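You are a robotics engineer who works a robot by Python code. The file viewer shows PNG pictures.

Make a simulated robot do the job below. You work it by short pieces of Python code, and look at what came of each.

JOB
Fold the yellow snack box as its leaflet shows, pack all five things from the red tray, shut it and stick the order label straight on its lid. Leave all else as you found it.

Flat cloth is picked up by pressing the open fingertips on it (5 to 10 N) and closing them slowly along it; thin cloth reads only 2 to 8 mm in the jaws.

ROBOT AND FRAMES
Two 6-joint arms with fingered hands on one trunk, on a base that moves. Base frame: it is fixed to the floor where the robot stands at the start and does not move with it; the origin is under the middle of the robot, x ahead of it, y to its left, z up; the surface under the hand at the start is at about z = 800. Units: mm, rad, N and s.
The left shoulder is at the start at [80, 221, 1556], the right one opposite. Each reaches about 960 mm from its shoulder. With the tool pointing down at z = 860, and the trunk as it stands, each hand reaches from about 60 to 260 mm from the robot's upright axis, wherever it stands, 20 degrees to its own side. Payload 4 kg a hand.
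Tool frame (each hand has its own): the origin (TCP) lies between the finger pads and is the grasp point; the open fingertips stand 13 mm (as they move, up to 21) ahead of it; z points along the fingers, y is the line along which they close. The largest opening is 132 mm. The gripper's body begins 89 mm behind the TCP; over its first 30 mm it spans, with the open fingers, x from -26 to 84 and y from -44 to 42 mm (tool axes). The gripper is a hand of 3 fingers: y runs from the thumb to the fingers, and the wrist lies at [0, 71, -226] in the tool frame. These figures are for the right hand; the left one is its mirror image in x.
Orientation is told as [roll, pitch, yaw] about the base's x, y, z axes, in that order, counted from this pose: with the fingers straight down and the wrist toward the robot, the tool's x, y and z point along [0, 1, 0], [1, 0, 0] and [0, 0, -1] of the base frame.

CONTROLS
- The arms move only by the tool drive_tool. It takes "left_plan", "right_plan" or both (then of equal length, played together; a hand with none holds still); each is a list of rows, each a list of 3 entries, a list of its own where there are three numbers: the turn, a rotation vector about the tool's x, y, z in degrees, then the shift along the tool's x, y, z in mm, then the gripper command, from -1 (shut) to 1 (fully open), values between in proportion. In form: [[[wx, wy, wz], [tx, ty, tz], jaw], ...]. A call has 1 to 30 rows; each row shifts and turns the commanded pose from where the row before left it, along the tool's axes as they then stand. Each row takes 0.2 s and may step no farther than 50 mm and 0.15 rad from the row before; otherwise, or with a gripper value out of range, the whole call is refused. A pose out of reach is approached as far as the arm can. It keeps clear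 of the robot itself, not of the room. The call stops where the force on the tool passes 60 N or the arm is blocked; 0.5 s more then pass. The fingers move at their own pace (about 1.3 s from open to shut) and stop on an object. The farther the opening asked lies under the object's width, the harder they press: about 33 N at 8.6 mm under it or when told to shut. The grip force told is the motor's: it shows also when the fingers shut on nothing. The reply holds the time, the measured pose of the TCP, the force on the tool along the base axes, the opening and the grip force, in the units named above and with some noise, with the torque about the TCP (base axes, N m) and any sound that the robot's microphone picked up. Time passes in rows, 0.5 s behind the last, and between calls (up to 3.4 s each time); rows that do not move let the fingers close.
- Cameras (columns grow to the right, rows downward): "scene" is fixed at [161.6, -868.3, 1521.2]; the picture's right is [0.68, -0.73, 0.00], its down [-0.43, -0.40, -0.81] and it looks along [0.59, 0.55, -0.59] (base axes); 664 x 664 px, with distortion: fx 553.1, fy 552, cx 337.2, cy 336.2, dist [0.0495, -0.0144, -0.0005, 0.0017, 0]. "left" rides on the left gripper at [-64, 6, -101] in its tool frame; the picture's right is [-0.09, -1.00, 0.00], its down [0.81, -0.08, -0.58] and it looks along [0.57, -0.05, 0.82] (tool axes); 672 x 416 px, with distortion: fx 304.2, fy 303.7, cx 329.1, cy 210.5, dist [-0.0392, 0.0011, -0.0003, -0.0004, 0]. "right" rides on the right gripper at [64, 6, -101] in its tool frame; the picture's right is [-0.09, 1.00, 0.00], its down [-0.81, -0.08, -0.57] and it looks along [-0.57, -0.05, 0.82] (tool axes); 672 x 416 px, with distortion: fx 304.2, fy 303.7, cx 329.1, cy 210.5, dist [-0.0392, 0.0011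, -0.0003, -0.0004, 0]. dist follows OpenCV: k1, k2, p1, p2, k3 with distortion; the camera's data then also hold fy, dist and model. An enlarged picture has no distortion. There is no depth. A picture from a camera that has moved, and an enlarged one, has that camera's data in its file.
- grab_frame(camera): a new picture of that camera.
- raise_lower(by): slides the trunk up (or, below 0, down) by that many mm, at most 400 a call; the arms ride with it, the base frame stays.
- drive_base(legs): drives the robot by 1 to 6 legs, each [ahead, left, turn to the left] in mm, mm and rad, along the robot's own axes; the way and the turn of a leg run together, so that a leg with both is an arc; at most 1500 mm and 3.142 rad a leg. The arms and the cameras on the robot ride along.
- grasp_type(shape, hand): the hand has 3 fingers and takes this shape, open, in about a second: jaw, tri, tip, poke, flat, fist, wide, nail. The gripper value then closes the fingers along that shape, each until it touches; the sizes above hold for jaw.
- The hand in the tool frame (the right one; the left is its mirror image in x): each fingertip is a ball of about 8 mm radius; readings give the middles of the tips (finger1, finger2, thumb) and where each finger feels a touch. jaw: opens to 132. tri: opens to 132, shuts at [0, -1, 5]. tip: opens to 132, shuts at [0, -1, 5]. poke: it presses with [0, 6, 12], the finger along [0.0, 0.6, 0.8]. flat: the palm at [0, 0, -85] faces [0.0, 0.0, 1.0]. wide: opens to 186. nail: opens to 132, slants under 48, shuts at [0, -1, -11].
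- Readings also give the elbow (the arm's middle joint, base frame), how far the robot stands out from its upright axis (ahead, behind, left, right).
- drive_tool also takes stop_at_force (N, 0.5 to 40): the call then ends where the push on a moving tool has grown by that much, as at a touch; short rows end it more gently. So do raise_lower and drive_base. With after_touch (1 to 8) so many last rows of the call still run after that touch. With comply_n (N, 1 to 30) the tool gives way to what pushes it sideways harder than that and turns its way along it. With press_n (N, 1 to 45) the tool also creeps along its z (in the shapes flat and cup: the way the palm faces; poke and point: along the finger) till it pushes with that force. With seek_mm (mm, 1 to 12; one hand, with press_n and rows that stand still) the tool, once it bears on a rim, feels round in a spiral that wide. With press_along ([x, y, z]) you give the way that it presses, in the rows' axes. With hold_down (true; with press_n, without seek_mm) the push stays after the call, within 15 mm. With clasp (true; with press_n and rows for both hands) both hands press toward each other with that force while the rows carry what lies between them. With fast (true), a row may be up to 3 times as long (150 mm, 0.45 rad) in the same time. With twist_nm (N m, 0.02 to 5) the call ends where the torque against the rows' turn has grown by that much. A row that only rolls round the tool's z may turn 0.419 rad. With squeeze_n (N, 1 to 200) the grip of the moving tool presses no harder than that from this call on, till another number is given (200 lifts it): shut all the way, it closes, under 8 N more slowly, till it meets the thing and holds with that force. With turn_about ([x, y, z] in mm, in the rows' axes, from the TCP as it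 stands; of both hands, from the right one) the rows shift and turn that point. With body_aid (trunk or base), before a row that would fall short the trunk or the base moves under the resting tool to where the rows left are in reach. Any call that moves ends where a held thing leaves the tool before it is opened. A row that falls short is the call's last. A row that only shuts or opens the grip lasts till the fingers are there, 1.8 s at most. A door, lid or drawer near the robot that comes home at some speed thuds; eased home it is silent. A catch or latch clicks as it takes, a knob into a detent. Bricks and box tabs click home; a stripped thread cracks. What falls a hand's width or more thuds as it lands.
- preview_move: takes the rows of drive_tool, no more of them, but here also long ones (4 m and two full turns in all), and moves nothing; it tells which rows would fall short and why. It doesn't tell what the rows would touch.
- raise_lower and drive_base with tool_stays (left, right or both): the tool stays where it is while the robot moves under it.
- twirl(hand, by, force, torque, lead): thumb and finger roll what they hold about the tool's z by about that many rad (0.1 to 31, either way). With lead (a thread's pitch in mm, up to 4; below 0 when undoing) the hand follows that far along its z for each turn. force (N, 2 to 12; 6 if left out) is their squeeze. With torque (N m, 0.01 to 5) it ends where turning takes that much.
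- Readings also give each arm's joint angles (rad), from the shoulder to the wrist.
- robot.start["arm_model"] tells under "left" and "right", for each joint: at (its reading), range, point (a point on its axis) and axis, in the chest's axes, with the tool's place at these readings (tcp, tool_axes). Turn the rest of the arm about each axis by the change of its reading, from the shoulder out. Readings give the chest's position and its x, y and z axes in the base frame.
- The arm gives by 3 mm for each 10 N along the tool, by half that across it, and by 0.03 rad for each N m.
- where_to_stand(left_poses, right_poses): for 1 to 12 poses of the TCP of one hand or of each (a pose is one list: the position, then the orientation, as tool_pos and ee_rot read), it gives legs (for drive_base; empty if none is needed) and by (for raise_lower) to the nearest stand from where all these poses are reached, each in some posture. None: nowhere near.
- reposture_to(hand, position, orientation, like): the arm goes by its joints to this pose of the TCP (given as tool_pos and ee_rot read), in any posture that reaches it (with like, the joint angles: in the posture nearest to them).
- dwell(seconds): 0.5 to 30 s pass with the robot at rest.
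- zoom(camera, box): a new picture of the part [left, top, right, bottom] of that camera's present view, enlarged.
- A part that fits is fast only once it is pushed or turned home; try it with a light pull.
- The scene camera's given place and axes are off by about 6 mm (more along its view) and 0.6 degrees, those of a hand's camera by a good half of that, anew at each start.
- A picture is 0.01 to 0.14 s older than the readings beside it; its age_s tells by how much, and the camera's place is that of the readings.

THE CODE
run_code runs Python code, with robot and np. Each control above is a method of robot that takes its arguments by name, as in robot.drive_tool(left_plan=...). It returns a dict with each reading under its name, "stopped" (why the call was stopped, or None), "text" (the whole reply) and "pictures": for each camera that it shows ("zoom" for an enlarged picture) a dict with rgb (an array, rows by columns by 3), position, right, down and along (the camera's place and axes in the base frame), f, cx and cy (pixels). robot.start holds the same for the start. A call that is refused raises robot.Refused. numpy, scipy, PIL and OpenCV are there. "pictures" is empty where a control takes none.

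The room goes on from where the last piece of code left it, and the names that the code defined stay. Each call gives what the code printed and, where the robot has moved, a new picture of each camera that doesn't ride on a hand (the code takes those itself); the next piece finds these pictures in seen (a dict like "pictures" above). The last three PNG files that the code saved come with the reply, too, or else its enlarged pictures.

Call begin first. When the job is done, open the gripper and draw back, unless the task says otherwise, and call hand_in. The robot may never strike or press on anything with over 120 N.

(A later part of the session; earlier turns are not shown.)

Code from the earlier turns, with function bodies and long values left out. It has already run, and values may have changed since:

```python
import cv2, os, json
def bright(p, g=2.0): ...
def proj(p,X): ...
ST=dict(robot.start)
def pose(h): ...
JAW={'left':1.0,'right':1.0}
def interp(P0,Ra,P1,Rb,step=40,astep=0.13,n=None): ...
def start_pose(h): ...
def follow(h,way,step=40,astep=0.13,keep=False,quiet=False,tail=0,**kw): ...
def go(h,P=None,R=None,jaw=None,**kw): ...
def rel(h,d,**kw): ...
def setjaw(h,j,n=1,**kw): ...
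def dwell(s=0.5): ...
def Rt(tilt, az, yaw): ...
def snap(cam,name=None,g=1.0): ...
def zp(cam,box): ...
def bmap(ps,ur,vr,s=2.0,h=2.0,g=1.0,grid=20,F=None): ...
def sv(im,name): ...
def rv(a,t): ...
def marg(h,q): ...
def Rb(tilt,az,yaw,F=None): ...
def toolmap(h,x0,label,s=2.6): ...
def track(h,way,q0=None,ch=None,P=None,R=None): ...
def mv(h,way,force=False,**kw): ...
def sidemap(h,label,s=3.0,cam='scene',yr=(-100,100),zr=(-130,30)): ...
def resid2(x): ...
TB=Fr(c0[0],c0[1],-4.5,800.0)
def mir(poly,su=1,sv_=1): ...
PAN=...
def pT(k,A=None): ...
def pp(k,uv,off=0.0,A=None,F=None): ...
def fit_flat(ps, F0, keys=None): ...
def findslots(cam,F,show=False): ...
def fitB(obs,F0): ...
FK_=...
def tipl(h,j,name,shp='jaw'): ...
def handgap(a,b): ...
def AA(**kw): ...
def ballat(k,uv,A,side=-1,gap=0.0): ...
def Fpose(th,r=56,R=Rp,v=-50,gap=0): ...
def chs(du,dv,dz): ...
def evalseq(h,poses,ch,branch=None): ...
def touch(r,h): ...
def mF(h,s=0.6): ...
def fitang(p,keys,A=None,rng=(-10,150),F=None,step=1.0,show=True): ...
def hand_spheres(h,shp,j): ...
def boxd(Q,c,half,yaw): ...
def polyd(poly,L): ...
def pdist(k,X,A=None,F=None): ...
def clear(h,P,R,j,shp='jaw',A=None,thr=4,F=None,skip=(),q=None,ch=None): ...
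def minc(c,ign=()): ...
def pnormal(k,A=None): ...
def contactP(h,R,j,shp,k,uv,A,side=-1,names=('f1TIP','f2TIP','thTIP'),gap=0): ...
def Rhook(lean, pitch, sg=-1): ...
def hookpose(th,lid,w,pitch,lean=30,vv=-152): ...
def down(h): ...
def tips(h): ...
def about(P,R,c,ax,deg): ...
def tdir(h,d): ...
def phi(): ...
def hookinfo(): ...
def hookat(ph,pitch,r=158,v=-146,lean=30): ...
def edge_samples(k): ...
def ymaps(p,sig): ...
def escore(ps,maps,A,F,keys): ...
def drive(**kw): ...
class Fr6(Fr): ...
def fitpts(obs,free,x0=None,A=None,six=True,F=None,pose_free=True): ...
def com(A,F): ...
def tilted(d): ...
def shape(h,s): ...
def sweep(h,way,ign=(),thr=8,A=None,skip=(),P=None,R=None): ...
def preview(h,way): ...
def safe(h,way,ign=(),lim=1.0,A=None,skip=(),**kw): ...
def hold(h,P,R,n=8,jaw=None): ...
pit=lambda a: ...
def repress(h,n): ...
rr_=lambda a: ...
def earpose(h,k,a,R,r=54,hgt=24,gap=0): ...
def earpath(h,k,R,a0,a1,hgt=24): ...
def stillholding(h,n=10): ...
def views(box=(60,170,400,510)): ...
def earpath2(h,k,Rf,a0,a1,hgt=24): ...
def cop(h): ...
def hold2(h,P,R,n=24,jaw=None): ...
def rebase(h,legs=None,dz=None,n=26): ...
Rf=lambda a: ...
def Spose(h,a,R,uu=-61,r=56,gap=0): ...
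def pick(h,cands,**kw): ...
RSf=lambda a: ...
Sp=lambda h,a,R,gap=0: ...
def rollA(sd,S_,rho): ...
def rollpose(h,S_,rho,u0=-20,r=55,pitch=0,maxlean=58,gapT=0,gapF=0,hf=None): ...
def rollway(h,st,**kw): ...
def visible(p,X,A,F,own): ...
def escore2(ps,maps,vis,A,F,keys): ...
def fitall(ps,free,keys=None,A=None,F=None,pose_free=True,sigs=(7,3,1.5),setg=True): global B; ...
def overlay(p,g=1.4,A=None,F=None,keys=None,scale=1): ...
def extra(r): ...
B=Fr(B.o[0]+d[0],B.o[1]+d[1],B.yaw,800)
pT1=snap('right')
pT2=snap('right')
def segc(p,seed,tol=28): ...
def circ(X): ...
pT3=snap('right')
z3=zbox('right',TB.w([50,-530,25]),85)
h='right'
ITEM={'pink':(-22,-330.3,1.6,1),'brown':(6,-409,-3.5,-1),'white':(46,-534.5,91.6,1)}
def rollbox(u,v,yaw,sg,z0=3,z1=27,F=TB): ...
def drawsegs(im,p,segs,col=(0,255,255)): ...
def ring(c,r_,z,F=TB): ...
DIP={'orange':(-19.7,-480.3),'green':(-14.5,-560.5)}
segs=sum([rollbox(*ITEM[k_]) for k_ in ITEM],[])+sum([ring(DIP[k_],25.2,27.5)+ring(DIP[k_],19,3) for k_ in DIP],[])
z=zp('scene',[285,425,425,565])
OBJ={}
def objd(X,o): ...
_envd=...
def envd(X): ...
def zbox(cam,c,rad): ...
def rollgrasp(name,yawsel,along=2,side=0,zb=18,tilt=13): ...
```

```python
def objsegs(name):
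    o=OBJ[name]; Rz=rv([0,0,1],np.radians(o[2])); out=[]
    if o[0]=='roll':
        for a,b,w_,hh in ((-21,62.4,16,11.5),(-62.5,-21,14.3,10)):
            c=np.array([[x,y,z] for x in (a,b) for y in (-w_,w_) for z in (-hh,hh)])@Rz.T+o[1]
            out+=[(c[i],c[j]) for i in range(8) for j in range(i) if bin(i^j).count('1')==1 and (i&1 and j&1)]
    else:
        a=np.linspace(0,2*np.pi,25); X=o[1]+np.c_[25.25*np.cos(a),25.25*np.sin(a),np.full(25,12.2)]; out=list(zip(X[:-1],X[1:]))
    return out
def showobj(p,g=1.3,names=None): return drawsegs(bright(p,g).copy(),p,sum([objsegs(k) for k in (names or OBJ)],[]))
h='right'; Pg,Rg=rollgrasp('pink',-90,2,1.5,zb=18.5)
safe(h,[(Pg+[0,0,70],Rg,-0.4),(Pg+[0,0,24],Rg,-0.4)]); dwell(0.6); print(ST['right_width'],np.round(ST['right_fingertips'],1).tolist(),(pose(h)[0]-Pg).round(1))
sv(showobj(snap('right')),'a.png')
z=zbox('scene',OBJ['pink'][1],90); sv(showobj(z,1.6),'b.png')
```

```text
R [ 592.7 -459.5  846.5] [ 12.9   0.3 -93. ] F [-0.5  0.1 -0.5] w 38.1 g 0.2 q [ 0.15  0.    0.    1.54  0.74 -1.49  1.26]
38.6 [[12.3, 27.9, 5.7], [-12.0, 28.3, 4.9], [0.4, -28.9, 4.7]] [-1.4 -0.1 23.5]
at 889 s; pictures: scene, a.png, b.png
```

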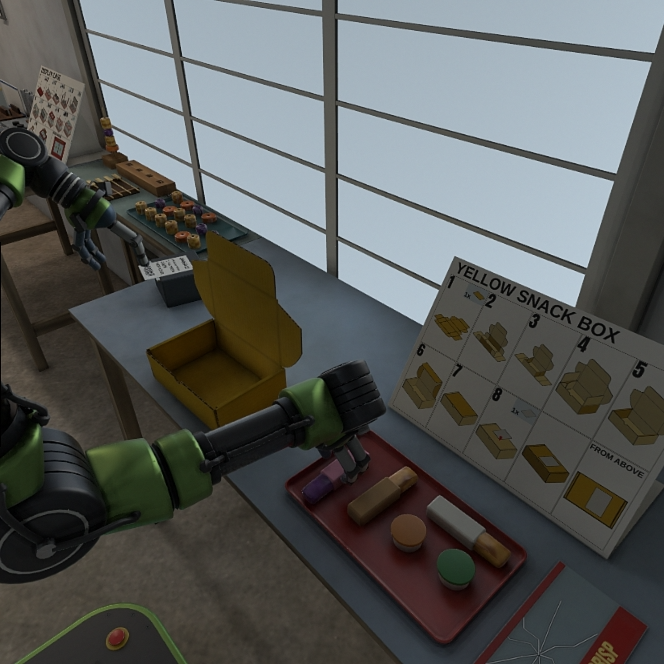

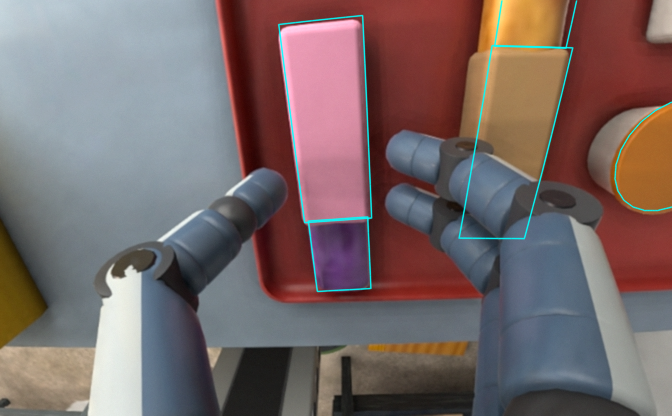

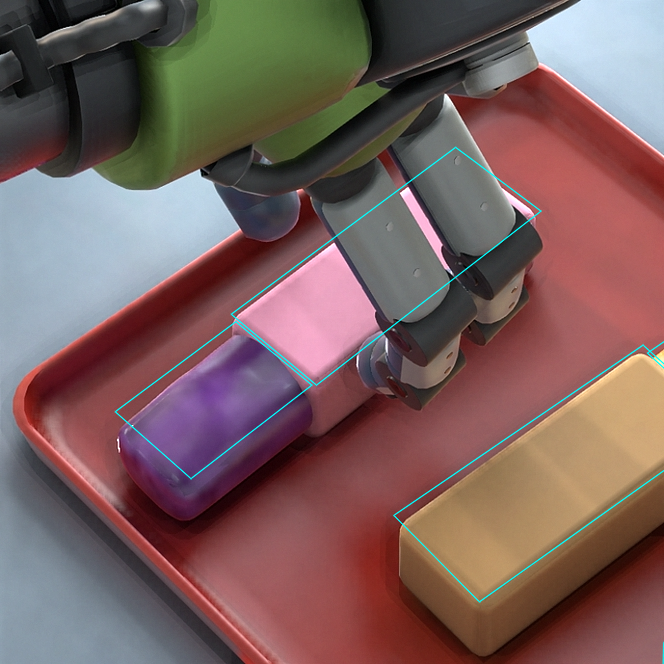

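```python
HELD={}
def grip(h,name,Pg,Rg,n=9):
    r=go(h,Pg,Rg,step=6,stop_at_force=3,quiet=True); print('at',(pose(h)[0]-Pg).round(1),r['stopped'])
    if r['stopped'] and np.linalg.norm(pose(h)[0]-Pg)>3: raise RuntimeError('touched early')
    f0=mF(h,0.5)[0]
    setjaw(h,-1,n=1,squeeze_n=n); r=dwell(0.6); print('w',ST[h+'_width'],np.round(ST[h+'_fingertips'],1).tolist(),touch(r,h))
    P,R=pose(h); o=OBJ.pop(name); T=np.array(ST[h+'_fingertips']); yc=(T[:2,1].mean()+T[2,1])/2
    c=R.T@(o[1]-P); 
    if o[0]=='roll': c[1]=yc
    else: c[1]=T[2,1]+8+22.8; c[0]=0
    HELD[h]=(name,o[0],c,R.T@rv([0,0,1],np.radians(o[2]))); JAW[h]=-1
    return f0
def heldpose(h,P=None,R=None):
    if P is None: P,R=pose(h)
    nm,kind,c,Ro=HELD[h]; M=R@Ro; return (kind,P+R@c,np.degrees(np.arctan2(M[1,0],M[0,0])))
h='right'; f0=grip(h,'pink',Pg,Rg)
rel(h,[0,0,30],step=8); f,tc=mF(h,1.0); print(f-f0,tc,ST['right_width'])
OBJ['pink']=heldpose(h); sv(showobj(snap('right'),names=['pink']),'a.png'); z=zbox('scene',OBJ['pink'][1],90); sv(showobj(z,1.6,['pink']),'b.png'); OBJ.pop('pink')
```

```text
at [ 0.8 -0.7 -1.2] None
w 28.3 [[12.5, 21.9, 4.9], [-11.8, 22.6, 3.9], [-0.2, -23.2, 4.2]] right_touch: [[11.0, 15.9, 4.2], [-11.6, 16.9, 4.4], [0.2, -16.4, 3.6]]
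  R [ 594.3 -458.2  851.7] [ 13.2  -0.1 -93. ] F [ 0.3  0.  -0.4] w 28.3 g 8.8 q [ 0.15 -0.    0.    1.56  0.73 -1.5   1.27]
[-0.05  0.11 -0.76] right_touch: [[10.6, 16.3, 5.2], [-12.3, 16.6, 5.2], [0.4, -15.9, 3.6]] 28.3
at 895 s; pictures: scene, a.png, b.png
```

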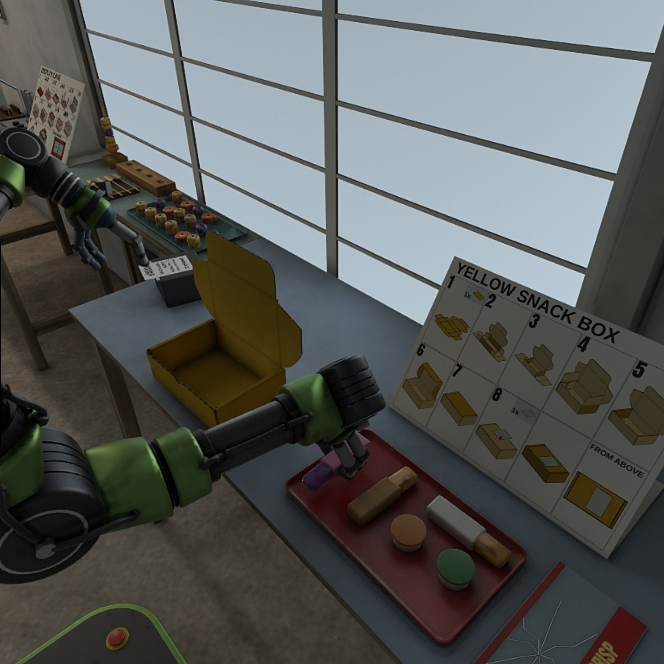

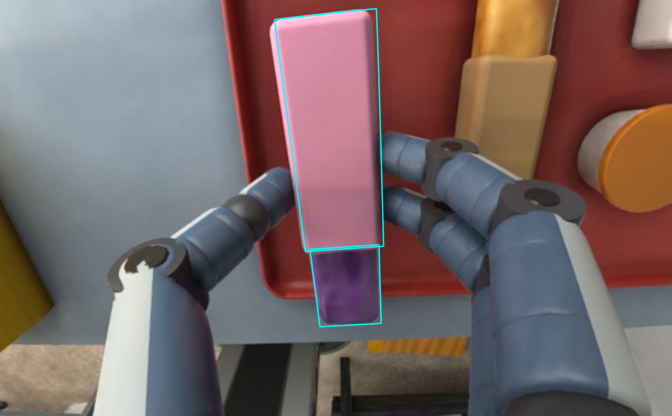

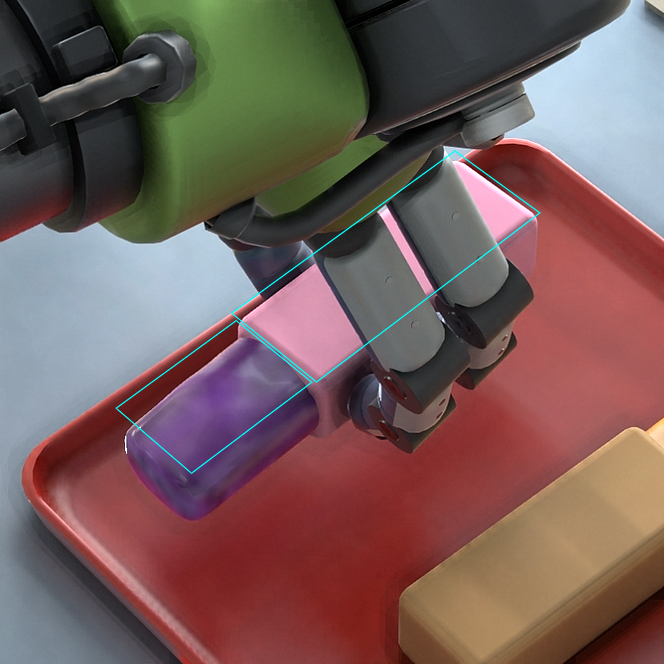

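```python
def placepose(h,u,v,yawsel,tilt=13,zc=14.0,yaw=None):
    nm,kind,c,Ro=HELD[h]; R=Rb(tilt,0,-90) if yaw is None else Rb(tilt,yaw+90,yaw)
    return B.w([u,v,zc])-R@c,R
def heldclear(h,way):
    # least distance from the held thing's corners to the box and the other things along the way
    P,R=start_pose(h); nm,kind,c,Ro=HELD[h]; worst={}
    if kind=='roll': L=np.array([[x,y,z] for x in np.linspace(-62.5,62.5,11) for y in (-16,16) for z in (-11.5,11.5)])
    else: L=np.array([[r_*np.cos(a),r_*np.sin(a),z] for a in np.linspace(0,6.28,16) for r_,z in ((25.3,12.2),(21,-12.2))])
    for w in way:
        for a,b in interp(P,R,np.array(w[0]),w[1],5,0.05):
            X=a+(c+L@Ro.T)@b.T; ds=envd(X); ds.update({k:pdist(k,X,None,None) for k in PAN})
            for k,d in ds.items():
                if d.min()<8: worst[k]=min(worst.get(k,99),round(float(d.min()),1))
        P,R=np.array(w[0]),w[1]
    return worst
h='right'; Pp,Rp=placepose(h,4,42,-90)
P,R=pose(h); way=[(np.r_[P[:2],925],R),(B.w([-8,-130,125]),Rp),(Pp+B.R@np.array([-3,0,95]),Rp)]
print(heldclear(h,way)); safe(h,way); dwell(0.5)
ps=views(); fitall(ps,['lid','K'],sigs=(3,1.5)); sv(overlay(ps[0]),'a.png'); sv(overlay(ps[1]),'b.png'); sv(bright(ps[2],1.3),'c.png')
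```

```text
{}
  R [602.  -94.9 916.3] [ 12.7  -0.1 -92.6] F [ 0.3  0.6 -0.2] w 28.3 g 9.1 q [-0.71  0.23  0.    1.45  0.46 -1.11  2.08]
fit Fr(599.1,-134.5,-2.74) [-41.39  -7.64] {'lid': 0.8, 'K': 88.0} score 235
at 899 s; pictures: scene, a.png, b.png, c.png
```

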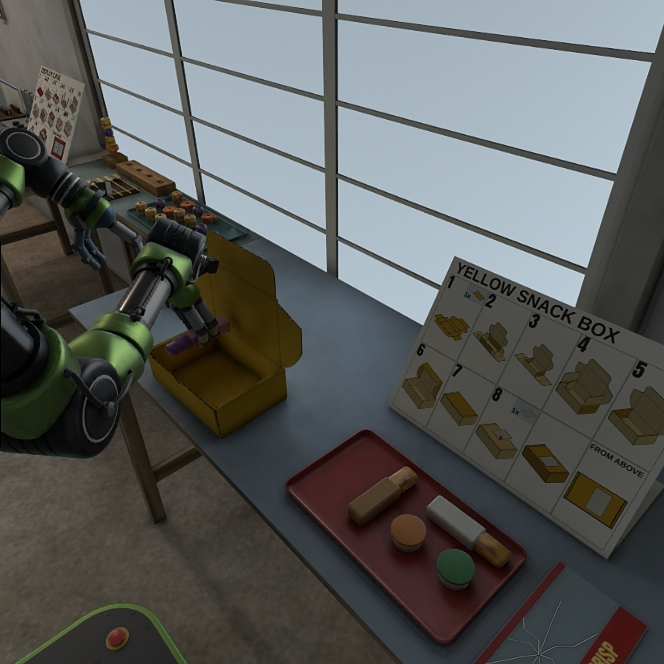

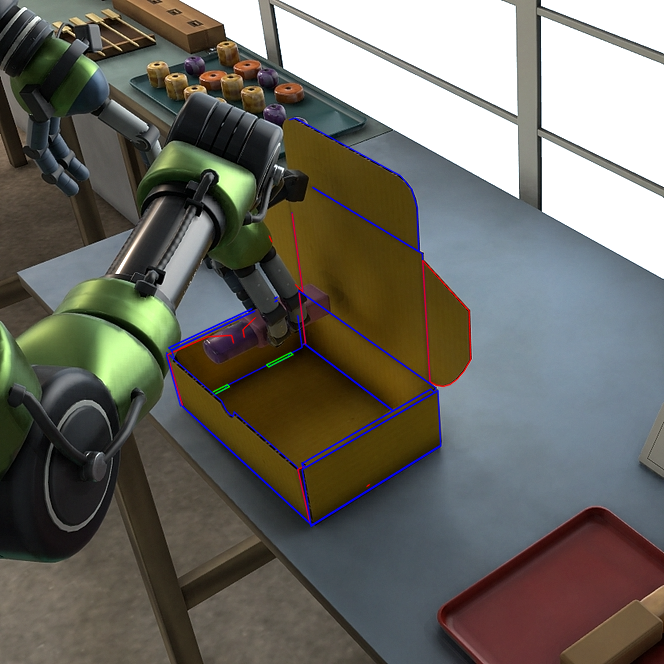

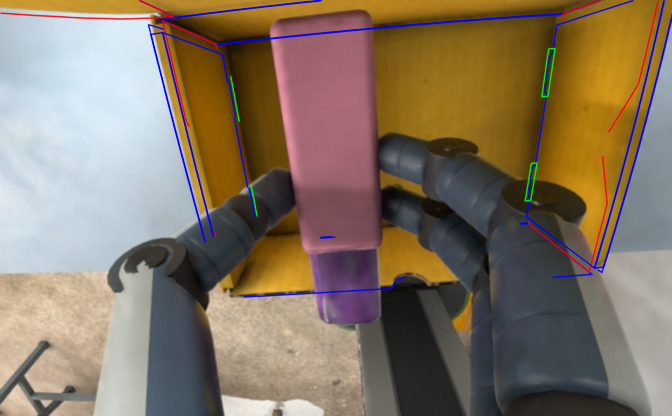

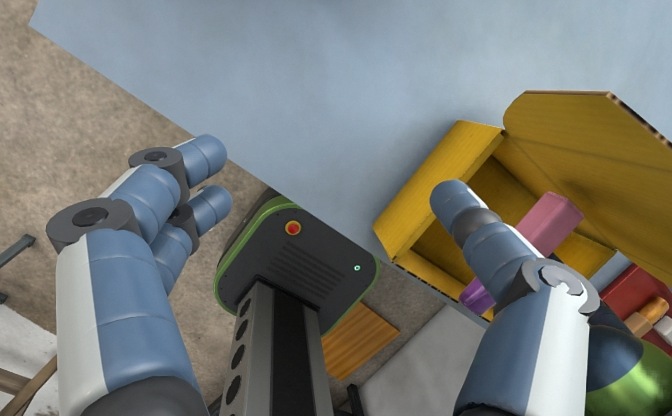

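```python
def putdown(h,Pp,Rp,jopen=-0.42,up=95,ign=('base:',)):
    way=[(Pp+B.R@np.array([0,0,60]),Rp,None),(Pp+[0,0,5],Rp,None)]
    j=JAW[h]; JAW[h]=jopen; w,hg=sweep(h,way,ign); JAW[h]=j; hc=heldclear(h,way); print('clear',w,hc)
    if (w and min(w.values())<-1) or min(list(hc.values())+[9])<0.5: raise RuntimeError('no room')
    r=follow(h,way,step=12,quiet=True)
    r=go(h,Pp-[0,0,4],Rp,step=1.5,stop_at_force=2,quiet=True); print('down at',B.R.T@(pose(h)[0]-Pp).round(1),mF(h,0.5)[0].round(1))
    nm=HELD[h][0]; OBJ[nm]=heldpose(h); HELD.pop(h)
    setjaw(h,jopen,n=3); dwell(0.5); print('w',ST[h+'_width'])
    rel(h,[0,0,20],step=7,quiet=True); rel(h,B.R@np.array([-3,0,up-20]),step=30)
h='right'; Pp,Rp=placepose(h,3.5,41,-90)
putdown(h,Pp,Rp); print(B.b(OBJ['pink'][1]).round(1))
sv(showobj(snap('right'),names=['pink']),'a.png')
```

```text
clear {} {'table': 7.3, 'base': 4.8, 'K': 8.0}
  STOP stopped in row 7 (right hand): the force on the tool changed by as much as was asked; the commanded pose now lies on the row's line, as far along as the tool got
down at [ 0.85  1.04 -1.2 ] [-0.2 -0.2  0.6]
w 36.4
  R [603.6 -92.6 915.8] [ 13.3  -0.3 -92.6] F [-0.5 -0.6 -0.3] w 36.5 g 0.0 q [-0.72  0.24  0.    1.45  0.45 -1.1   2.08]
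[ 4.  42.6 12.9]
at 908 s; pictures: scene, a.png
```

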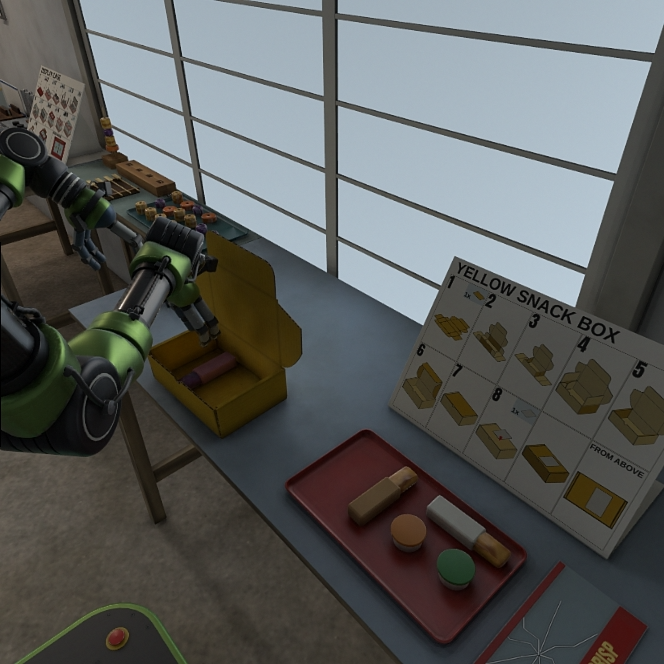

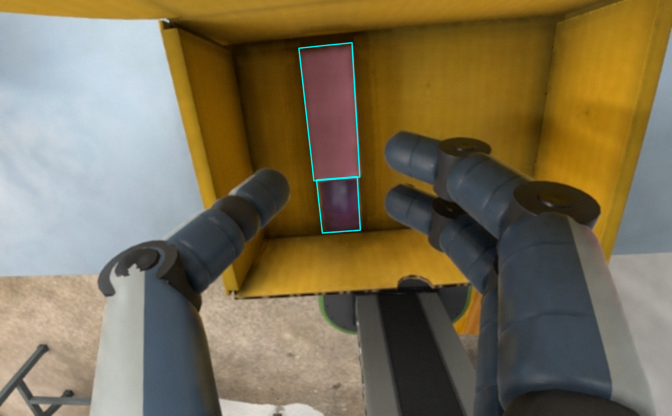

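```python
h='right'; Pg,Rg=rollgrasp('brown',-90,-4,-1.2,zb=18.5)
print(clear(h,Pg,Rg,-0.41))
safe(h,[(B.w([-8,-130,120]),Rb(13,0,-90),-0.41),(Pg+[0,0,85],Rg,-0.41),(Pg+[0,0,24],Rg,-0.41)],squeeze_n=200); dwell(0.5); print(ST['right_width'],(pose(h)[0]-Pg).round(1))
sv(showobj(snap('right'),names=['brown','orange']),'a.png')
```

```text
{'brown:f1TIP': 1.8, 'brown:f2TIP': 1.8, 'orange:f2m': 2.6, 'orange:f2d': 1.7}
  R [ 617.  -541.   845.5] [ 13.1   0.3 -98.1] F [ 0.6  0.4 -0.3] w 37.3 g 0.0 q [ 0.32  0.11  0.    1.41  0.74 -1.53  1.19]
37.3 [-1.2 -3.6 22. ]
at 912 s; pictures: scene, a.png
```

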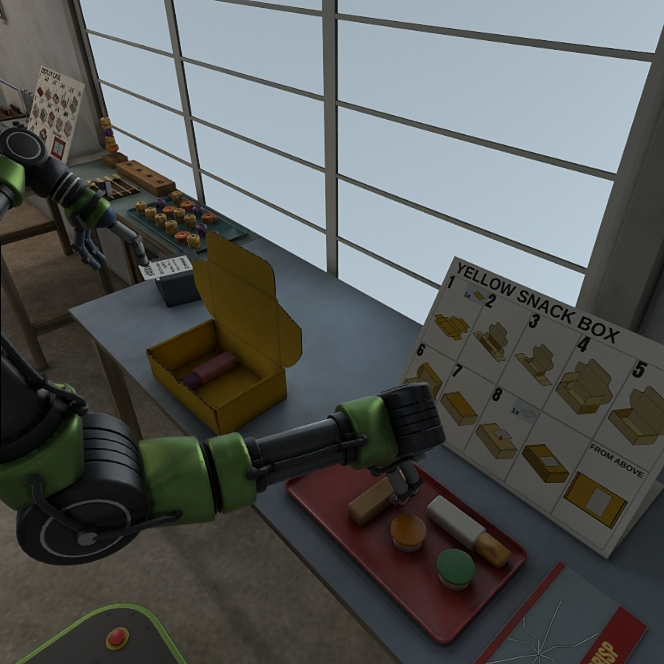

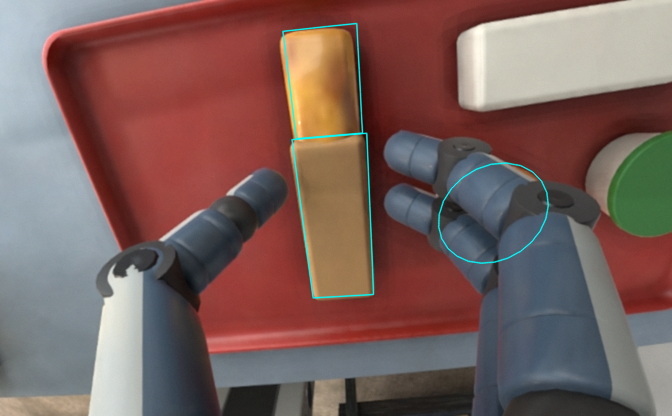

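```python
def settle(h,P,R,tol=1.1,n=4):
    for i in range(n):
        go(h,P,R,step=10,quiet=True); dwell(0.5); e=pose(h)[0]-P
        if np.linalg.norm(e[:2])<tol and abs(e[2])<2: break
    print('settled',e.round(1)); return e
h='right'; settle(h,Pg+[0,0,19],Rg); f0=grip(h,'brown',Pg,Rg)
rel(h,[0,0,30],step=8); f,tc=mF(h,0.6); print(f-f0,tc,ST['right_width'])
Pp,Rp=placepose(h,3.5,-19,-90)
P,R=pose(h); way=[(np.r_[P[:2],925],R),(B.w([-8,-130,125]),Rp),(Pp+B.R@np.array([-3,0,95]),Rp)]
print(heldclear(h,way)); safe(h,way); settle(h,Pp+B.R@np.array([0,0,90]),Rp)
OBJ['brown']=heldpose(h); sv(showobj(snap('right'),names=['pink','brown']),'a.png'); OBJ.pop('brown')
```

```text
settled [ 0.4  0.4 -0.5]
at [ 0.1 -0.2  0. ] None
w 30.3 [[11.8, 22.9, 4.4], [-12.5, 22.7, 5.0], [-0.2, -22.6, 4.2]] right_touch: [[10.9, 16.8, 4.4], [-11.9, 16.8, 4.6], [0.7, -16.0, 3.2]]
  R [ 618.9 -538.7  853.8] [ 13.    0.2 -98. ] F [-0.2  1.1 -1.1] w 30.3 g 9.0 q [ 0.31  0.11  0.    1.43  0.73 -1.54  1.21]
[ 0.12  0.49 -0.37] right_touch: [[11.0, 16.4, 4.9], [-12.0, 17.0, 3.8], [0.2, -16.8, 3.5]] 30.3
{}
  R [ 599.2 -151.7  912.3] [ 12.8  -0.6 -93. ] F [ 0.4 -0.1 -0.4] w 30.3 g 9.0 q [-0.62  0.14  0.    1.57  0.49 -1.18  2.01]
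settled [-0.2  0.6  0.6]
at 926 s; pictures: scene, a.png
```

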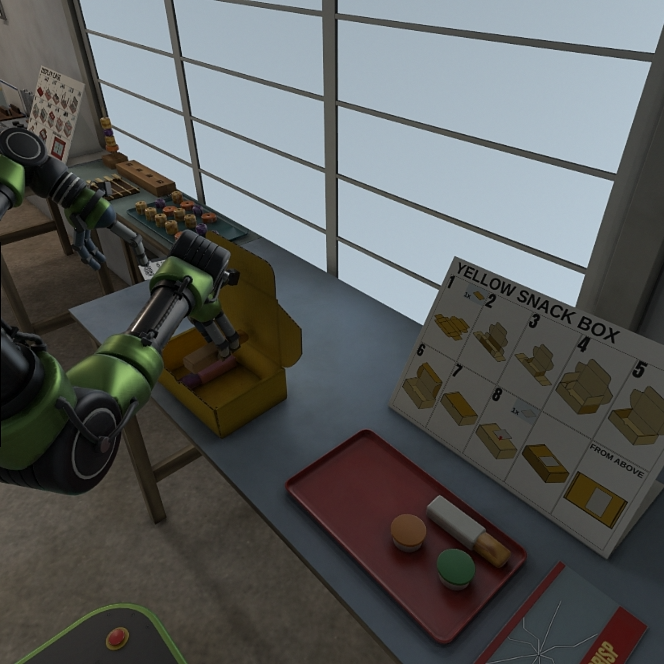

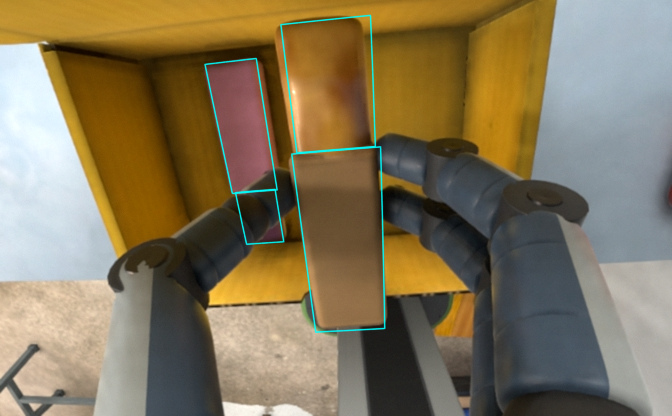

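```python
h='right'; putdown(h,Pp,Rp,up=55); print(B.b(OBJ['brown'][1]).round(1))
def pushpose(h,tipname,u,v,z,j,roll,tilt=13):
    R=Rb(tilt,0,-90)@rv([1,0,0],np.radians(roll)); return B.w([u,v,z])-R@tipl(h,j,tipname),R
for roll in (-35,35):
    P,R=pushpose(h,'ff',3.5,-46,15,-0.6,roll); print(roll,B.b(P+R@tipl(h,-0.6,'th')).round(1))
for roll in (30,35,40):
  for j in (-0.6,-0.5):
    for v_ in (-47,24):
        P,R=pushpose(h,'ff',3.5,v_,15.5,j,roll*(1 if B.b(pushpose(h,'ff',0,0,15,-0.6,35)[0])[2]>15 else -1)); print(roll,j,v_,{k:v for k,v in clear(h,P,R,j,thr=5).items() if v_<0 or not k.startswith(('pink','brown'))},np.round(evalseq(h,[(P,R),(P,R)],None,'A')[0],2))
sv(showobj(snap('right'),names=['pink','brown']),'a.png')
```

```text
clear {} {'table': 7.3, 'base': 4.8, 'K': 7.9}
  STOP stopped in row 7 (right hand): the force on the tool changed by as much as was asked; the commanded pose now lies on the row's line, as far along as the tool got
down at [ 0.27  0.61 -0.4 ] [ 0.3 -0.2  0.4]
w 38.1
  R [ 600.6 -153.9  875.7] [ 12.7   0.1 -92.8] F [ 0.3 -0.4  0.2] w 38.1 g 0.0 q [-0.61  0.14  0.    1.45  0.54 -1.08  1.93]
[  3.7 -18.3  13.7]
-35 [  8.6 -11.8  -7.1]
35 [ -2.  -13.   38.7]
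30 -0.6 -47 {'table:f2TIP': 4.8, 'brown:f1TIP': 4.7, 'brown:f2TIP': 4.7, 'brown:thTIP': 3.1, 'base:f2d': 3.2, 'base:f2TIP': 2.3, 'eFR:f2p': 5.0, 'TR:f1p': 3.6, 'TR:f2p': 2.8, 'IR:f1p': 2.5, 'IR:f2p': 2.0} 0.89
30 -0.6 24 {'table:f2TIP': 4.8, 'base:f2d': 3.2, 'base:f2TIP': 2.3} 0.78
30 -0.5 -47 {'table:f2TIP': 4.8, 'brown:f1TIP': 4.7, 'brown:f2TIP': 4.7, 'base:f2d': 3.3, 'base:f2TIP': 2.3, 'IR:f2p': 4.7} 0.89
30 -0.5 24 {'table:f2TIP': 4.8, 'base:f2d': 3.3, 'base:f2TIP': 2.3} 0.79
35 -0.6 -47 {'table:f2TIP': 4.8, 'brown:f1TIP': 4.7, 'brown:f2TIP': 4.7, 'base:f2d': 2.9, 'base:f2TIP': 2.3, 'eFR:f2p': -0.9, 'eKR:f1p': 2.9, 'SR:f1p': 2.7, 'SR:f2p': 1.2, 'TR:f1p': -2.1, 'TR:f2p': -3.5, 'IR:f1p': -2.9, 'IR:f1m': 5.0, 'IR:f2p': -4.8, 'IR:f2m': 4.8} 0.82
35 -0.6 24 {'table:f2TIP': 4.8, 'base:f2d': 2.9, 'base:f2TIP': 2.3} 0.72
35 -0.5 -47 {'table:f2TIP': 4.8, 'brown:f1TIP': 4.7, 'brown:f2TIP': 4.7, 'base:f2d': 3.0, 'base:f2TIP': 2.3, 'eFR:f2p': 1.8, 'eKR:f1p': 4.7, 'SR:f2p': 4.1, 'TR:f1p': 0.8, 'TR:f2p': -0.8, 'IR:f1p': -0.5, 'IR:f2p': -1.8} 0.83
35 -0.5 24 {'table:f2TIP': 4.8, 'base:f2d': 3.0, 'base:f2TIP': 2.3} 0.73
40 -0.6 -47 {'table:f2TIP': 4.8, 'brown:f1TIP': 4.7, 'brown:f2TIP': 4.7, 'base:f2d': 2.6, 'base:f2TIP': 2.3, 'eFR:f1p': 4.4, 'eFR:f2p': -5.9, 'eKR:f1p': -2.6, 'SR:f1p': -4.0, 'SR:f2p': -5.7, 'TR:f1p': -8.7, 'TR:f2p': -8.8, 'IR:f1p': -9.7, 'IR:f1m': 3.0, 'IR:f2p': -10.0, 'IR:f2m': 2.8} 0.74
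40 -0.6 24 {'table:f2TIP': 4.8, 'base:f2d': 2.6, 'base:f2TIP': 2.3} 0.63
40 -0.5 -47 {'table:f2TIP': 4.8, 'brown:f1TIP': 4.7, 'brown:f2TIP': 4.7, 'base:f2d': 2.7, 'base:f2TIP': 2.3, 'eFR:f2p': -3.8, 'eKR:f1p': -0.1, 'SR:f1p': -1.1, 'SR:f2p': -2.1, 'TR:f1p': -6.0, 'TR:f2p': -6.2, 'IR:f1p': -6.4, 'IR:f1m': 4.0, 'IR:f2p': -7.7, 'IR:f2m': 3.8} 0.75
40 -0.5 24 {'table:f2TIP': 4.8, 'base:f2d': 2.7, 'base:f2TIP': 2.3} 0.65
at 934 s; pictures: scene, a.png
```

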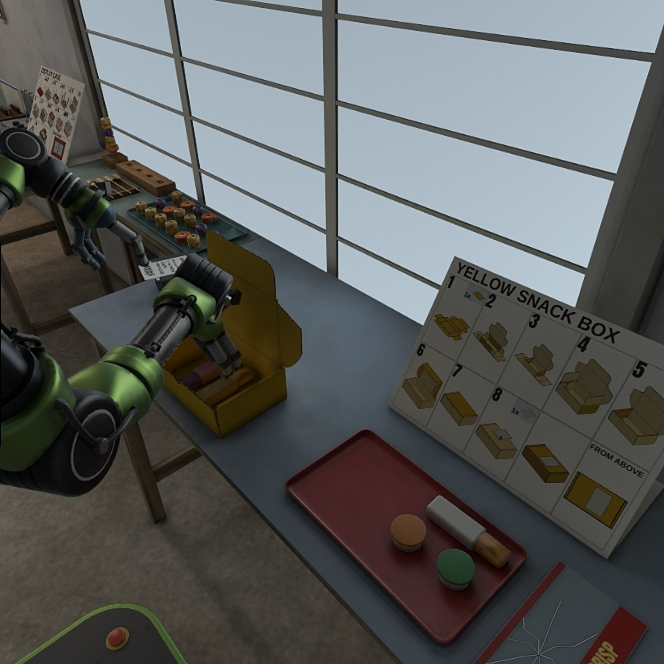

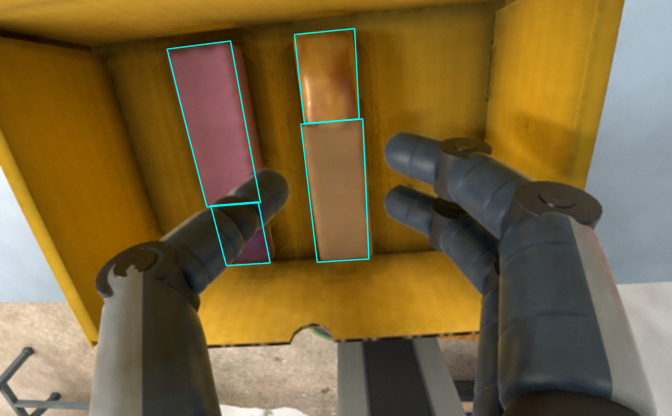

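```python
h='right'; j=-0.4
P0,R=pushpose(h,'ff',2,-46.5,16,j,27); P1,_=pushpose(h,'ff',2,23.5,16,j,27)
print(clear(h,P0,R,j,thr=5),{k:v for k,v in clear(h,P1,R,j,thr=8).items() if not k.startswith(('pink','brown'))})
safe(h,[(P0+B.R@np.array([0,12,32]),R,j),(P0+[0,0,16],R,j)]); settle(h,P0+[0,0,14],R)
go(h,P0,R,step=5,stop_at_force=3); print(tips(h).round(1))
go(h,(P0+P1)/2,R,step=5,stop_at_force=5,keep=True); sv(bright(snap('right'),1.3),'a.png')
go(h,P1-B.R@np.array([0,6,0]),R,step=5,stop_at_force=5); print(tips(h).round(1))
ps=views(); fitall(ps,[],sigs=(3,1.5)); sv(bmap(ps[1],(-90,90),(-130,130),s=3,h=25,g=1.5),'b.png')
```

```text
{'brown:f1TIP': 4.2, 'brown:f2TIP': 4.2, 'base:f2d': 4.2, 'base:f2TIP': 2.8} {'table:f2d': 6.7, 'table:f2TIP': 5.3, 'base:f2d': 4.2, 'base:f2TIP': 2.8}
  R [ 596.5 -159.6  849.6] [ 14.8  25.9 -86. ] F [-1.4  0.   0.3] w 39.8 g 0.1 q [-0.38  0.08  0.    1.29  1.23 -1.09  1.3 ]
settled [-0.4 -0.9  1.6]
  R [ 596.3 -157.3  831.7] [ 14.2  26.5 -86.3] F [ 0.2 -0.1  0.5] w 39.8 g 0.0 q [-0.38  0.11  0.    1.2   1.26 -1.07  1.23]
[[ 13.7 -46.2  17.7]
 [ -9.7 -44.6  12.2]
 [ -4.2   4.4  41.2]]
  R [ 597.1 -123.3  832.4] [ 14.7  26.2 -86.1] F [ 0.2 -0.6 -0.4] w 40.0 g 0.1 q [-0.47  0.14  0.    1.17  1.27 -0.99  1.25]
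  R [599.9 -93.8 831.8] [ 14.8  26.2 -86.2] F [-0.9  0.3  0.5] w 40.0 g 0.1 q [-0.53  0.18  0.    1.11  1.29 -0.93  1.25]
[[14.3 17.3 18. ]
 [-9.  19.  12.3]
 [-3.7 68.  41.1]]
fit Fr(599.1,-133.7,-2.38) [-41.45  -6.89] {} score 237
at 942 s; pictures: scene, a.png, b.png
```

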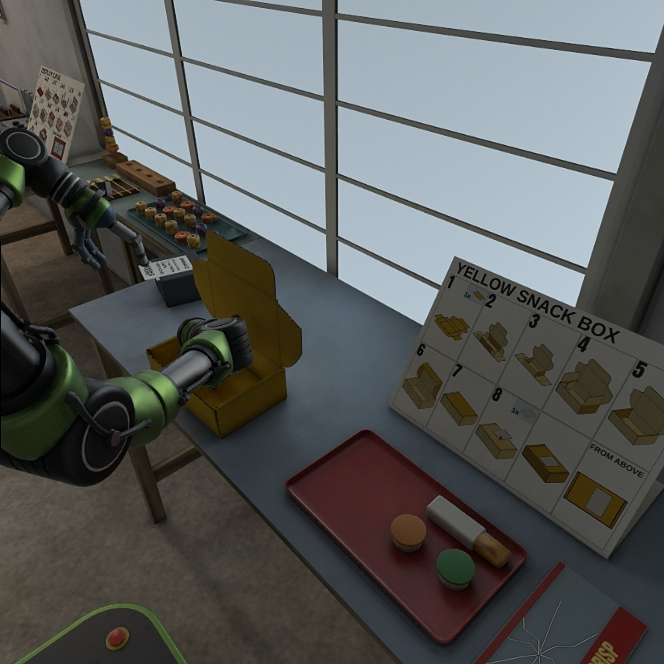

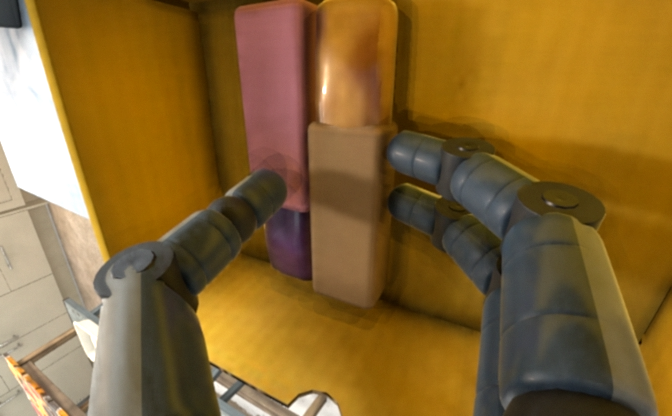

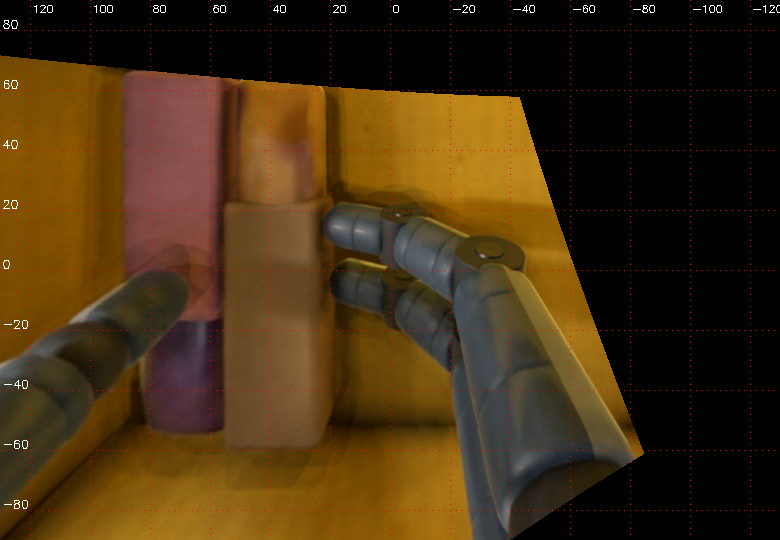

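```python
h='right'; P,R=pose(h)
go(h,P+B.R@np.array([0,7.5,0]),R,step=3,stop_at_force=5,quiet=True); print(tips(h).round(1))
rel(h,B.R@np.array([0,-6,3]),step=5,quiet=True); rel(h,B.R@np.array([0,-6,30]),step=15,quiet=True)
OBJ['pink']=('roll',B.w([4,80,14]),B.yaw); OBJ['brown']=('roll',B.w([3.5,48,14]),B.yaw+180)
safe(h,[(B.w([-2,20,125]),Rb(15,0,-90),-0.41)]); dwell(0.5)
ps=views(); fitall(ps,[],sigs=(3,1.5)); sv(bmap(ps[1],(-90,90),(-130,130),s=3,h=25,g=1.5),'b.png'); sv(showobj(ps[1],names=['pink','brown']),'a.png')
```

```text
[[14.3 22.2 17.9]
 [-9.  24.  12.2]
 [-3.5 73.  41. ]]
  R [ 598.2 -110.8  926.8] [ 15.1   0.2 -92.2] F [ 1.1 -0.4  0.3] w 38.7 g 0.1 q [-0.7   0.18  0.    1.56  0.45 -1.13  2.06]
fit Fr(599.1,-134.1,-2.68) [-41.42  -7.26] {} score 251
at 946 s; pictures: scene, b.png, a.png
```

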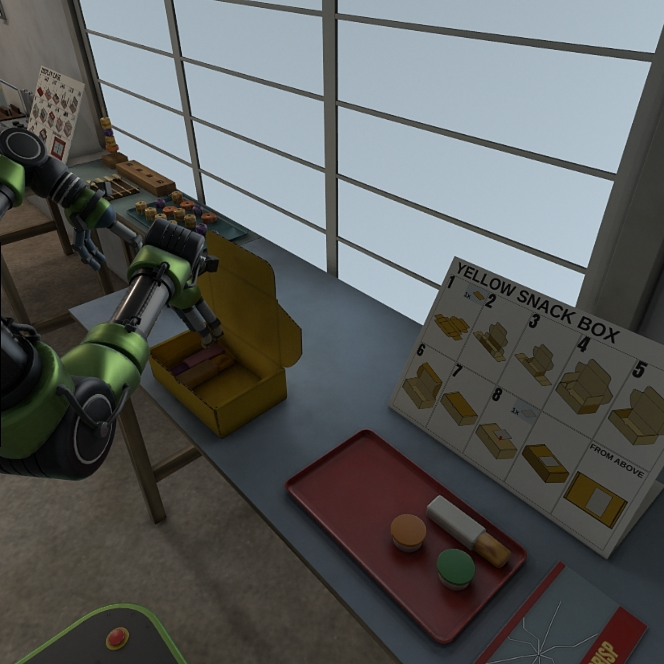

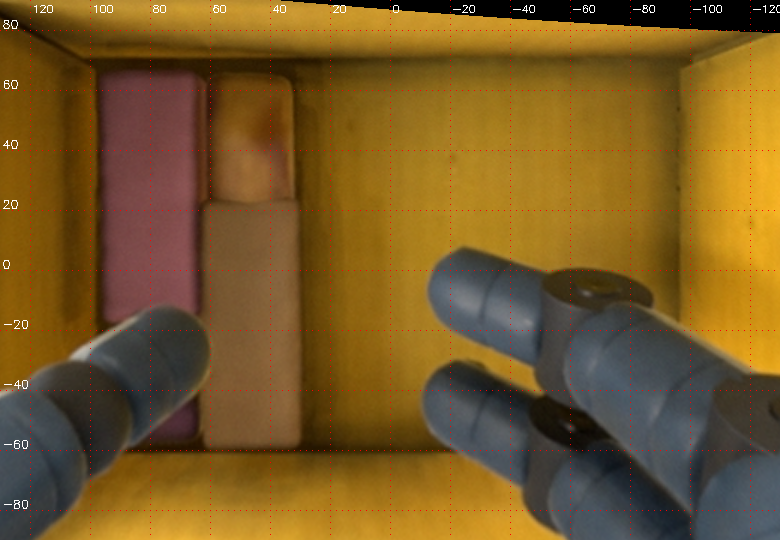

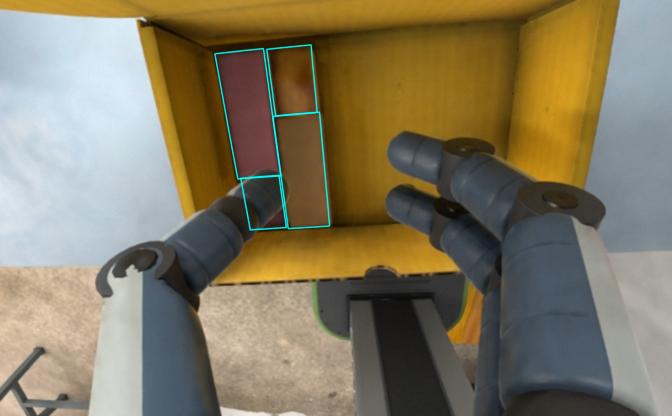

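```python
OBJ['pink']=('roll',B.w([3.8,80,14]),B.yaw); OBJ['brown']=('roll',B.w([3.2,47.5,14]),B.yaw+180)
h='right'; Pg,Rg=rollgrasp('white',-180,14.5,1.0,zb=19.5)
print(clear(h,Pg,Rg,-0.43))
safe(h,[(B.w([-8,-130,120]),Rb(13,0,-90),-0.43),(TB.w([20,-400,110]),Rt(13,-50,-140),-0.43),(Pg+[0,0,75],Rg,-0.43),(Pg+[0,0,26],Rg,-0.43)],squeeze_n=200); settle(h,Pg+[0,0,20],Rg); print(ST['right_width'])
sv(showobj(snap('right'),names=['white','orange','green']),'a.png')
```

```text
{'tray:thd': 2.3, 'tray:thTIP': 2.1, 'white:f1TIP': 3.2, 'white:f2TIP': 3.2, 'white:thd': 4.0, 'white:thTIP': 2.2, 'orange:f2m': 3.5, 'orange:f2d': 2.5}
  R [ 641.1 -655.2  850. ] [ 12.9   0.  176.8] F [ 0.4 -0.3 -0.2] w 38.4 g 0.0 q [ 0.3   0.15  0.    1.37  0.06 -0.79  2.7 ]
settled [ 0.3 -0.4  0.5]
38.4
at 954 s; pictures: scene, a.png
```

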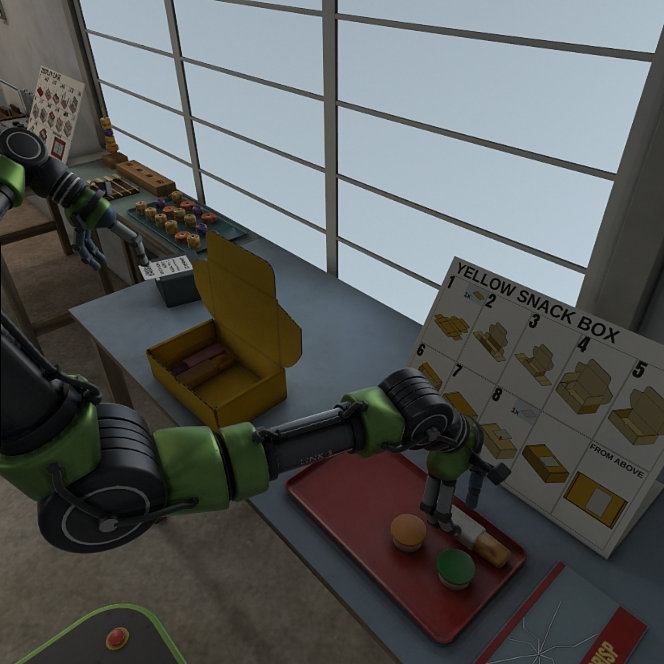

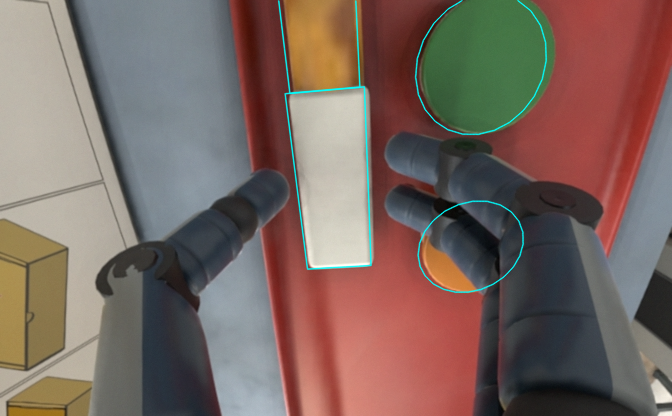

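```python
h='right'; Pg2=Pg+Rg@np.array([0,0.5,0]); f0=grip(h,'white',Pg2,Rg,n=11)
rel(h,[0,0,30],step=8); f,tc=mF(h,0.6); print(f-f0,tc,ST['right_width'])
OBJ['white']=heldpose(h); z=zbox('scene',OBJ['white'][1],90); sv(showobj(z,1.6,['white']),'b.png'); OBJ.pop('white')
Pp,Rp=placepose(h,4,-42,-90)
P,R=pose(h); way=[(np.r_[P[:2],895],R),(TB.w([0,-380,125]),Rt(13,-20,-110)),(TB.w([-40,-250,128]),Rp),(B.w([-20,-130,125]),Rp),(Pp+B.R@np.array([-3,0,95]),Rp)]
print(heldclear(h,way)); safe(h,way,step=30); settle(h,Pp+B.R@np.array([0,0,90]),Rp)
OBJ['white']=heldpose(h); sv(showobj(snap('right'),names=['pink','brown','white']),'a.png'); z=zbox('scene',OBJ['white'][1],110); sv(showobj(z,1.6,['white']),'c.png'); OBJ.pop('white')
```

```text
at [-0.7  0.   1. ] None
w 28.6 [[12.0, 21.7, 5.2], [-11.2, 22.9, 5.4], [-0.4, -22.8, 3.9]] right_touch: [[10.8, 17.1, 4.3], [-12.5, 16.6, 5.5], [-0.1, -16.5, 4.2]]
  R [ 643.8 -649.7  853.5] [ 13.2  -0.3 177. ] F [-0.1  0.1 -0.6] w 28.6 g 10.9 q [ 0.28  0.15  0.    1.39  0.04 -0.81  2.73]
[-0.02 -0.04 -0.59] right_touch: [[10.8, 17.3, 5.6], [-11.6, 17.6, 4.9], [0.2, -15.5, 4.0]] 28.6
{}
  R [ 578.6 -174.4  920.4] [ 13.2  -0.2 -92.2] F [-0.1 -0.1 -0.7] w 28.6 g 10.5 q [-0.59  0.06  0.    1.69  0.51 -1.22  1.99]
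settled [-1.6 -0.1 -0.4]
at 969 s; pictures: scene, b.png, a.png, c.png
```

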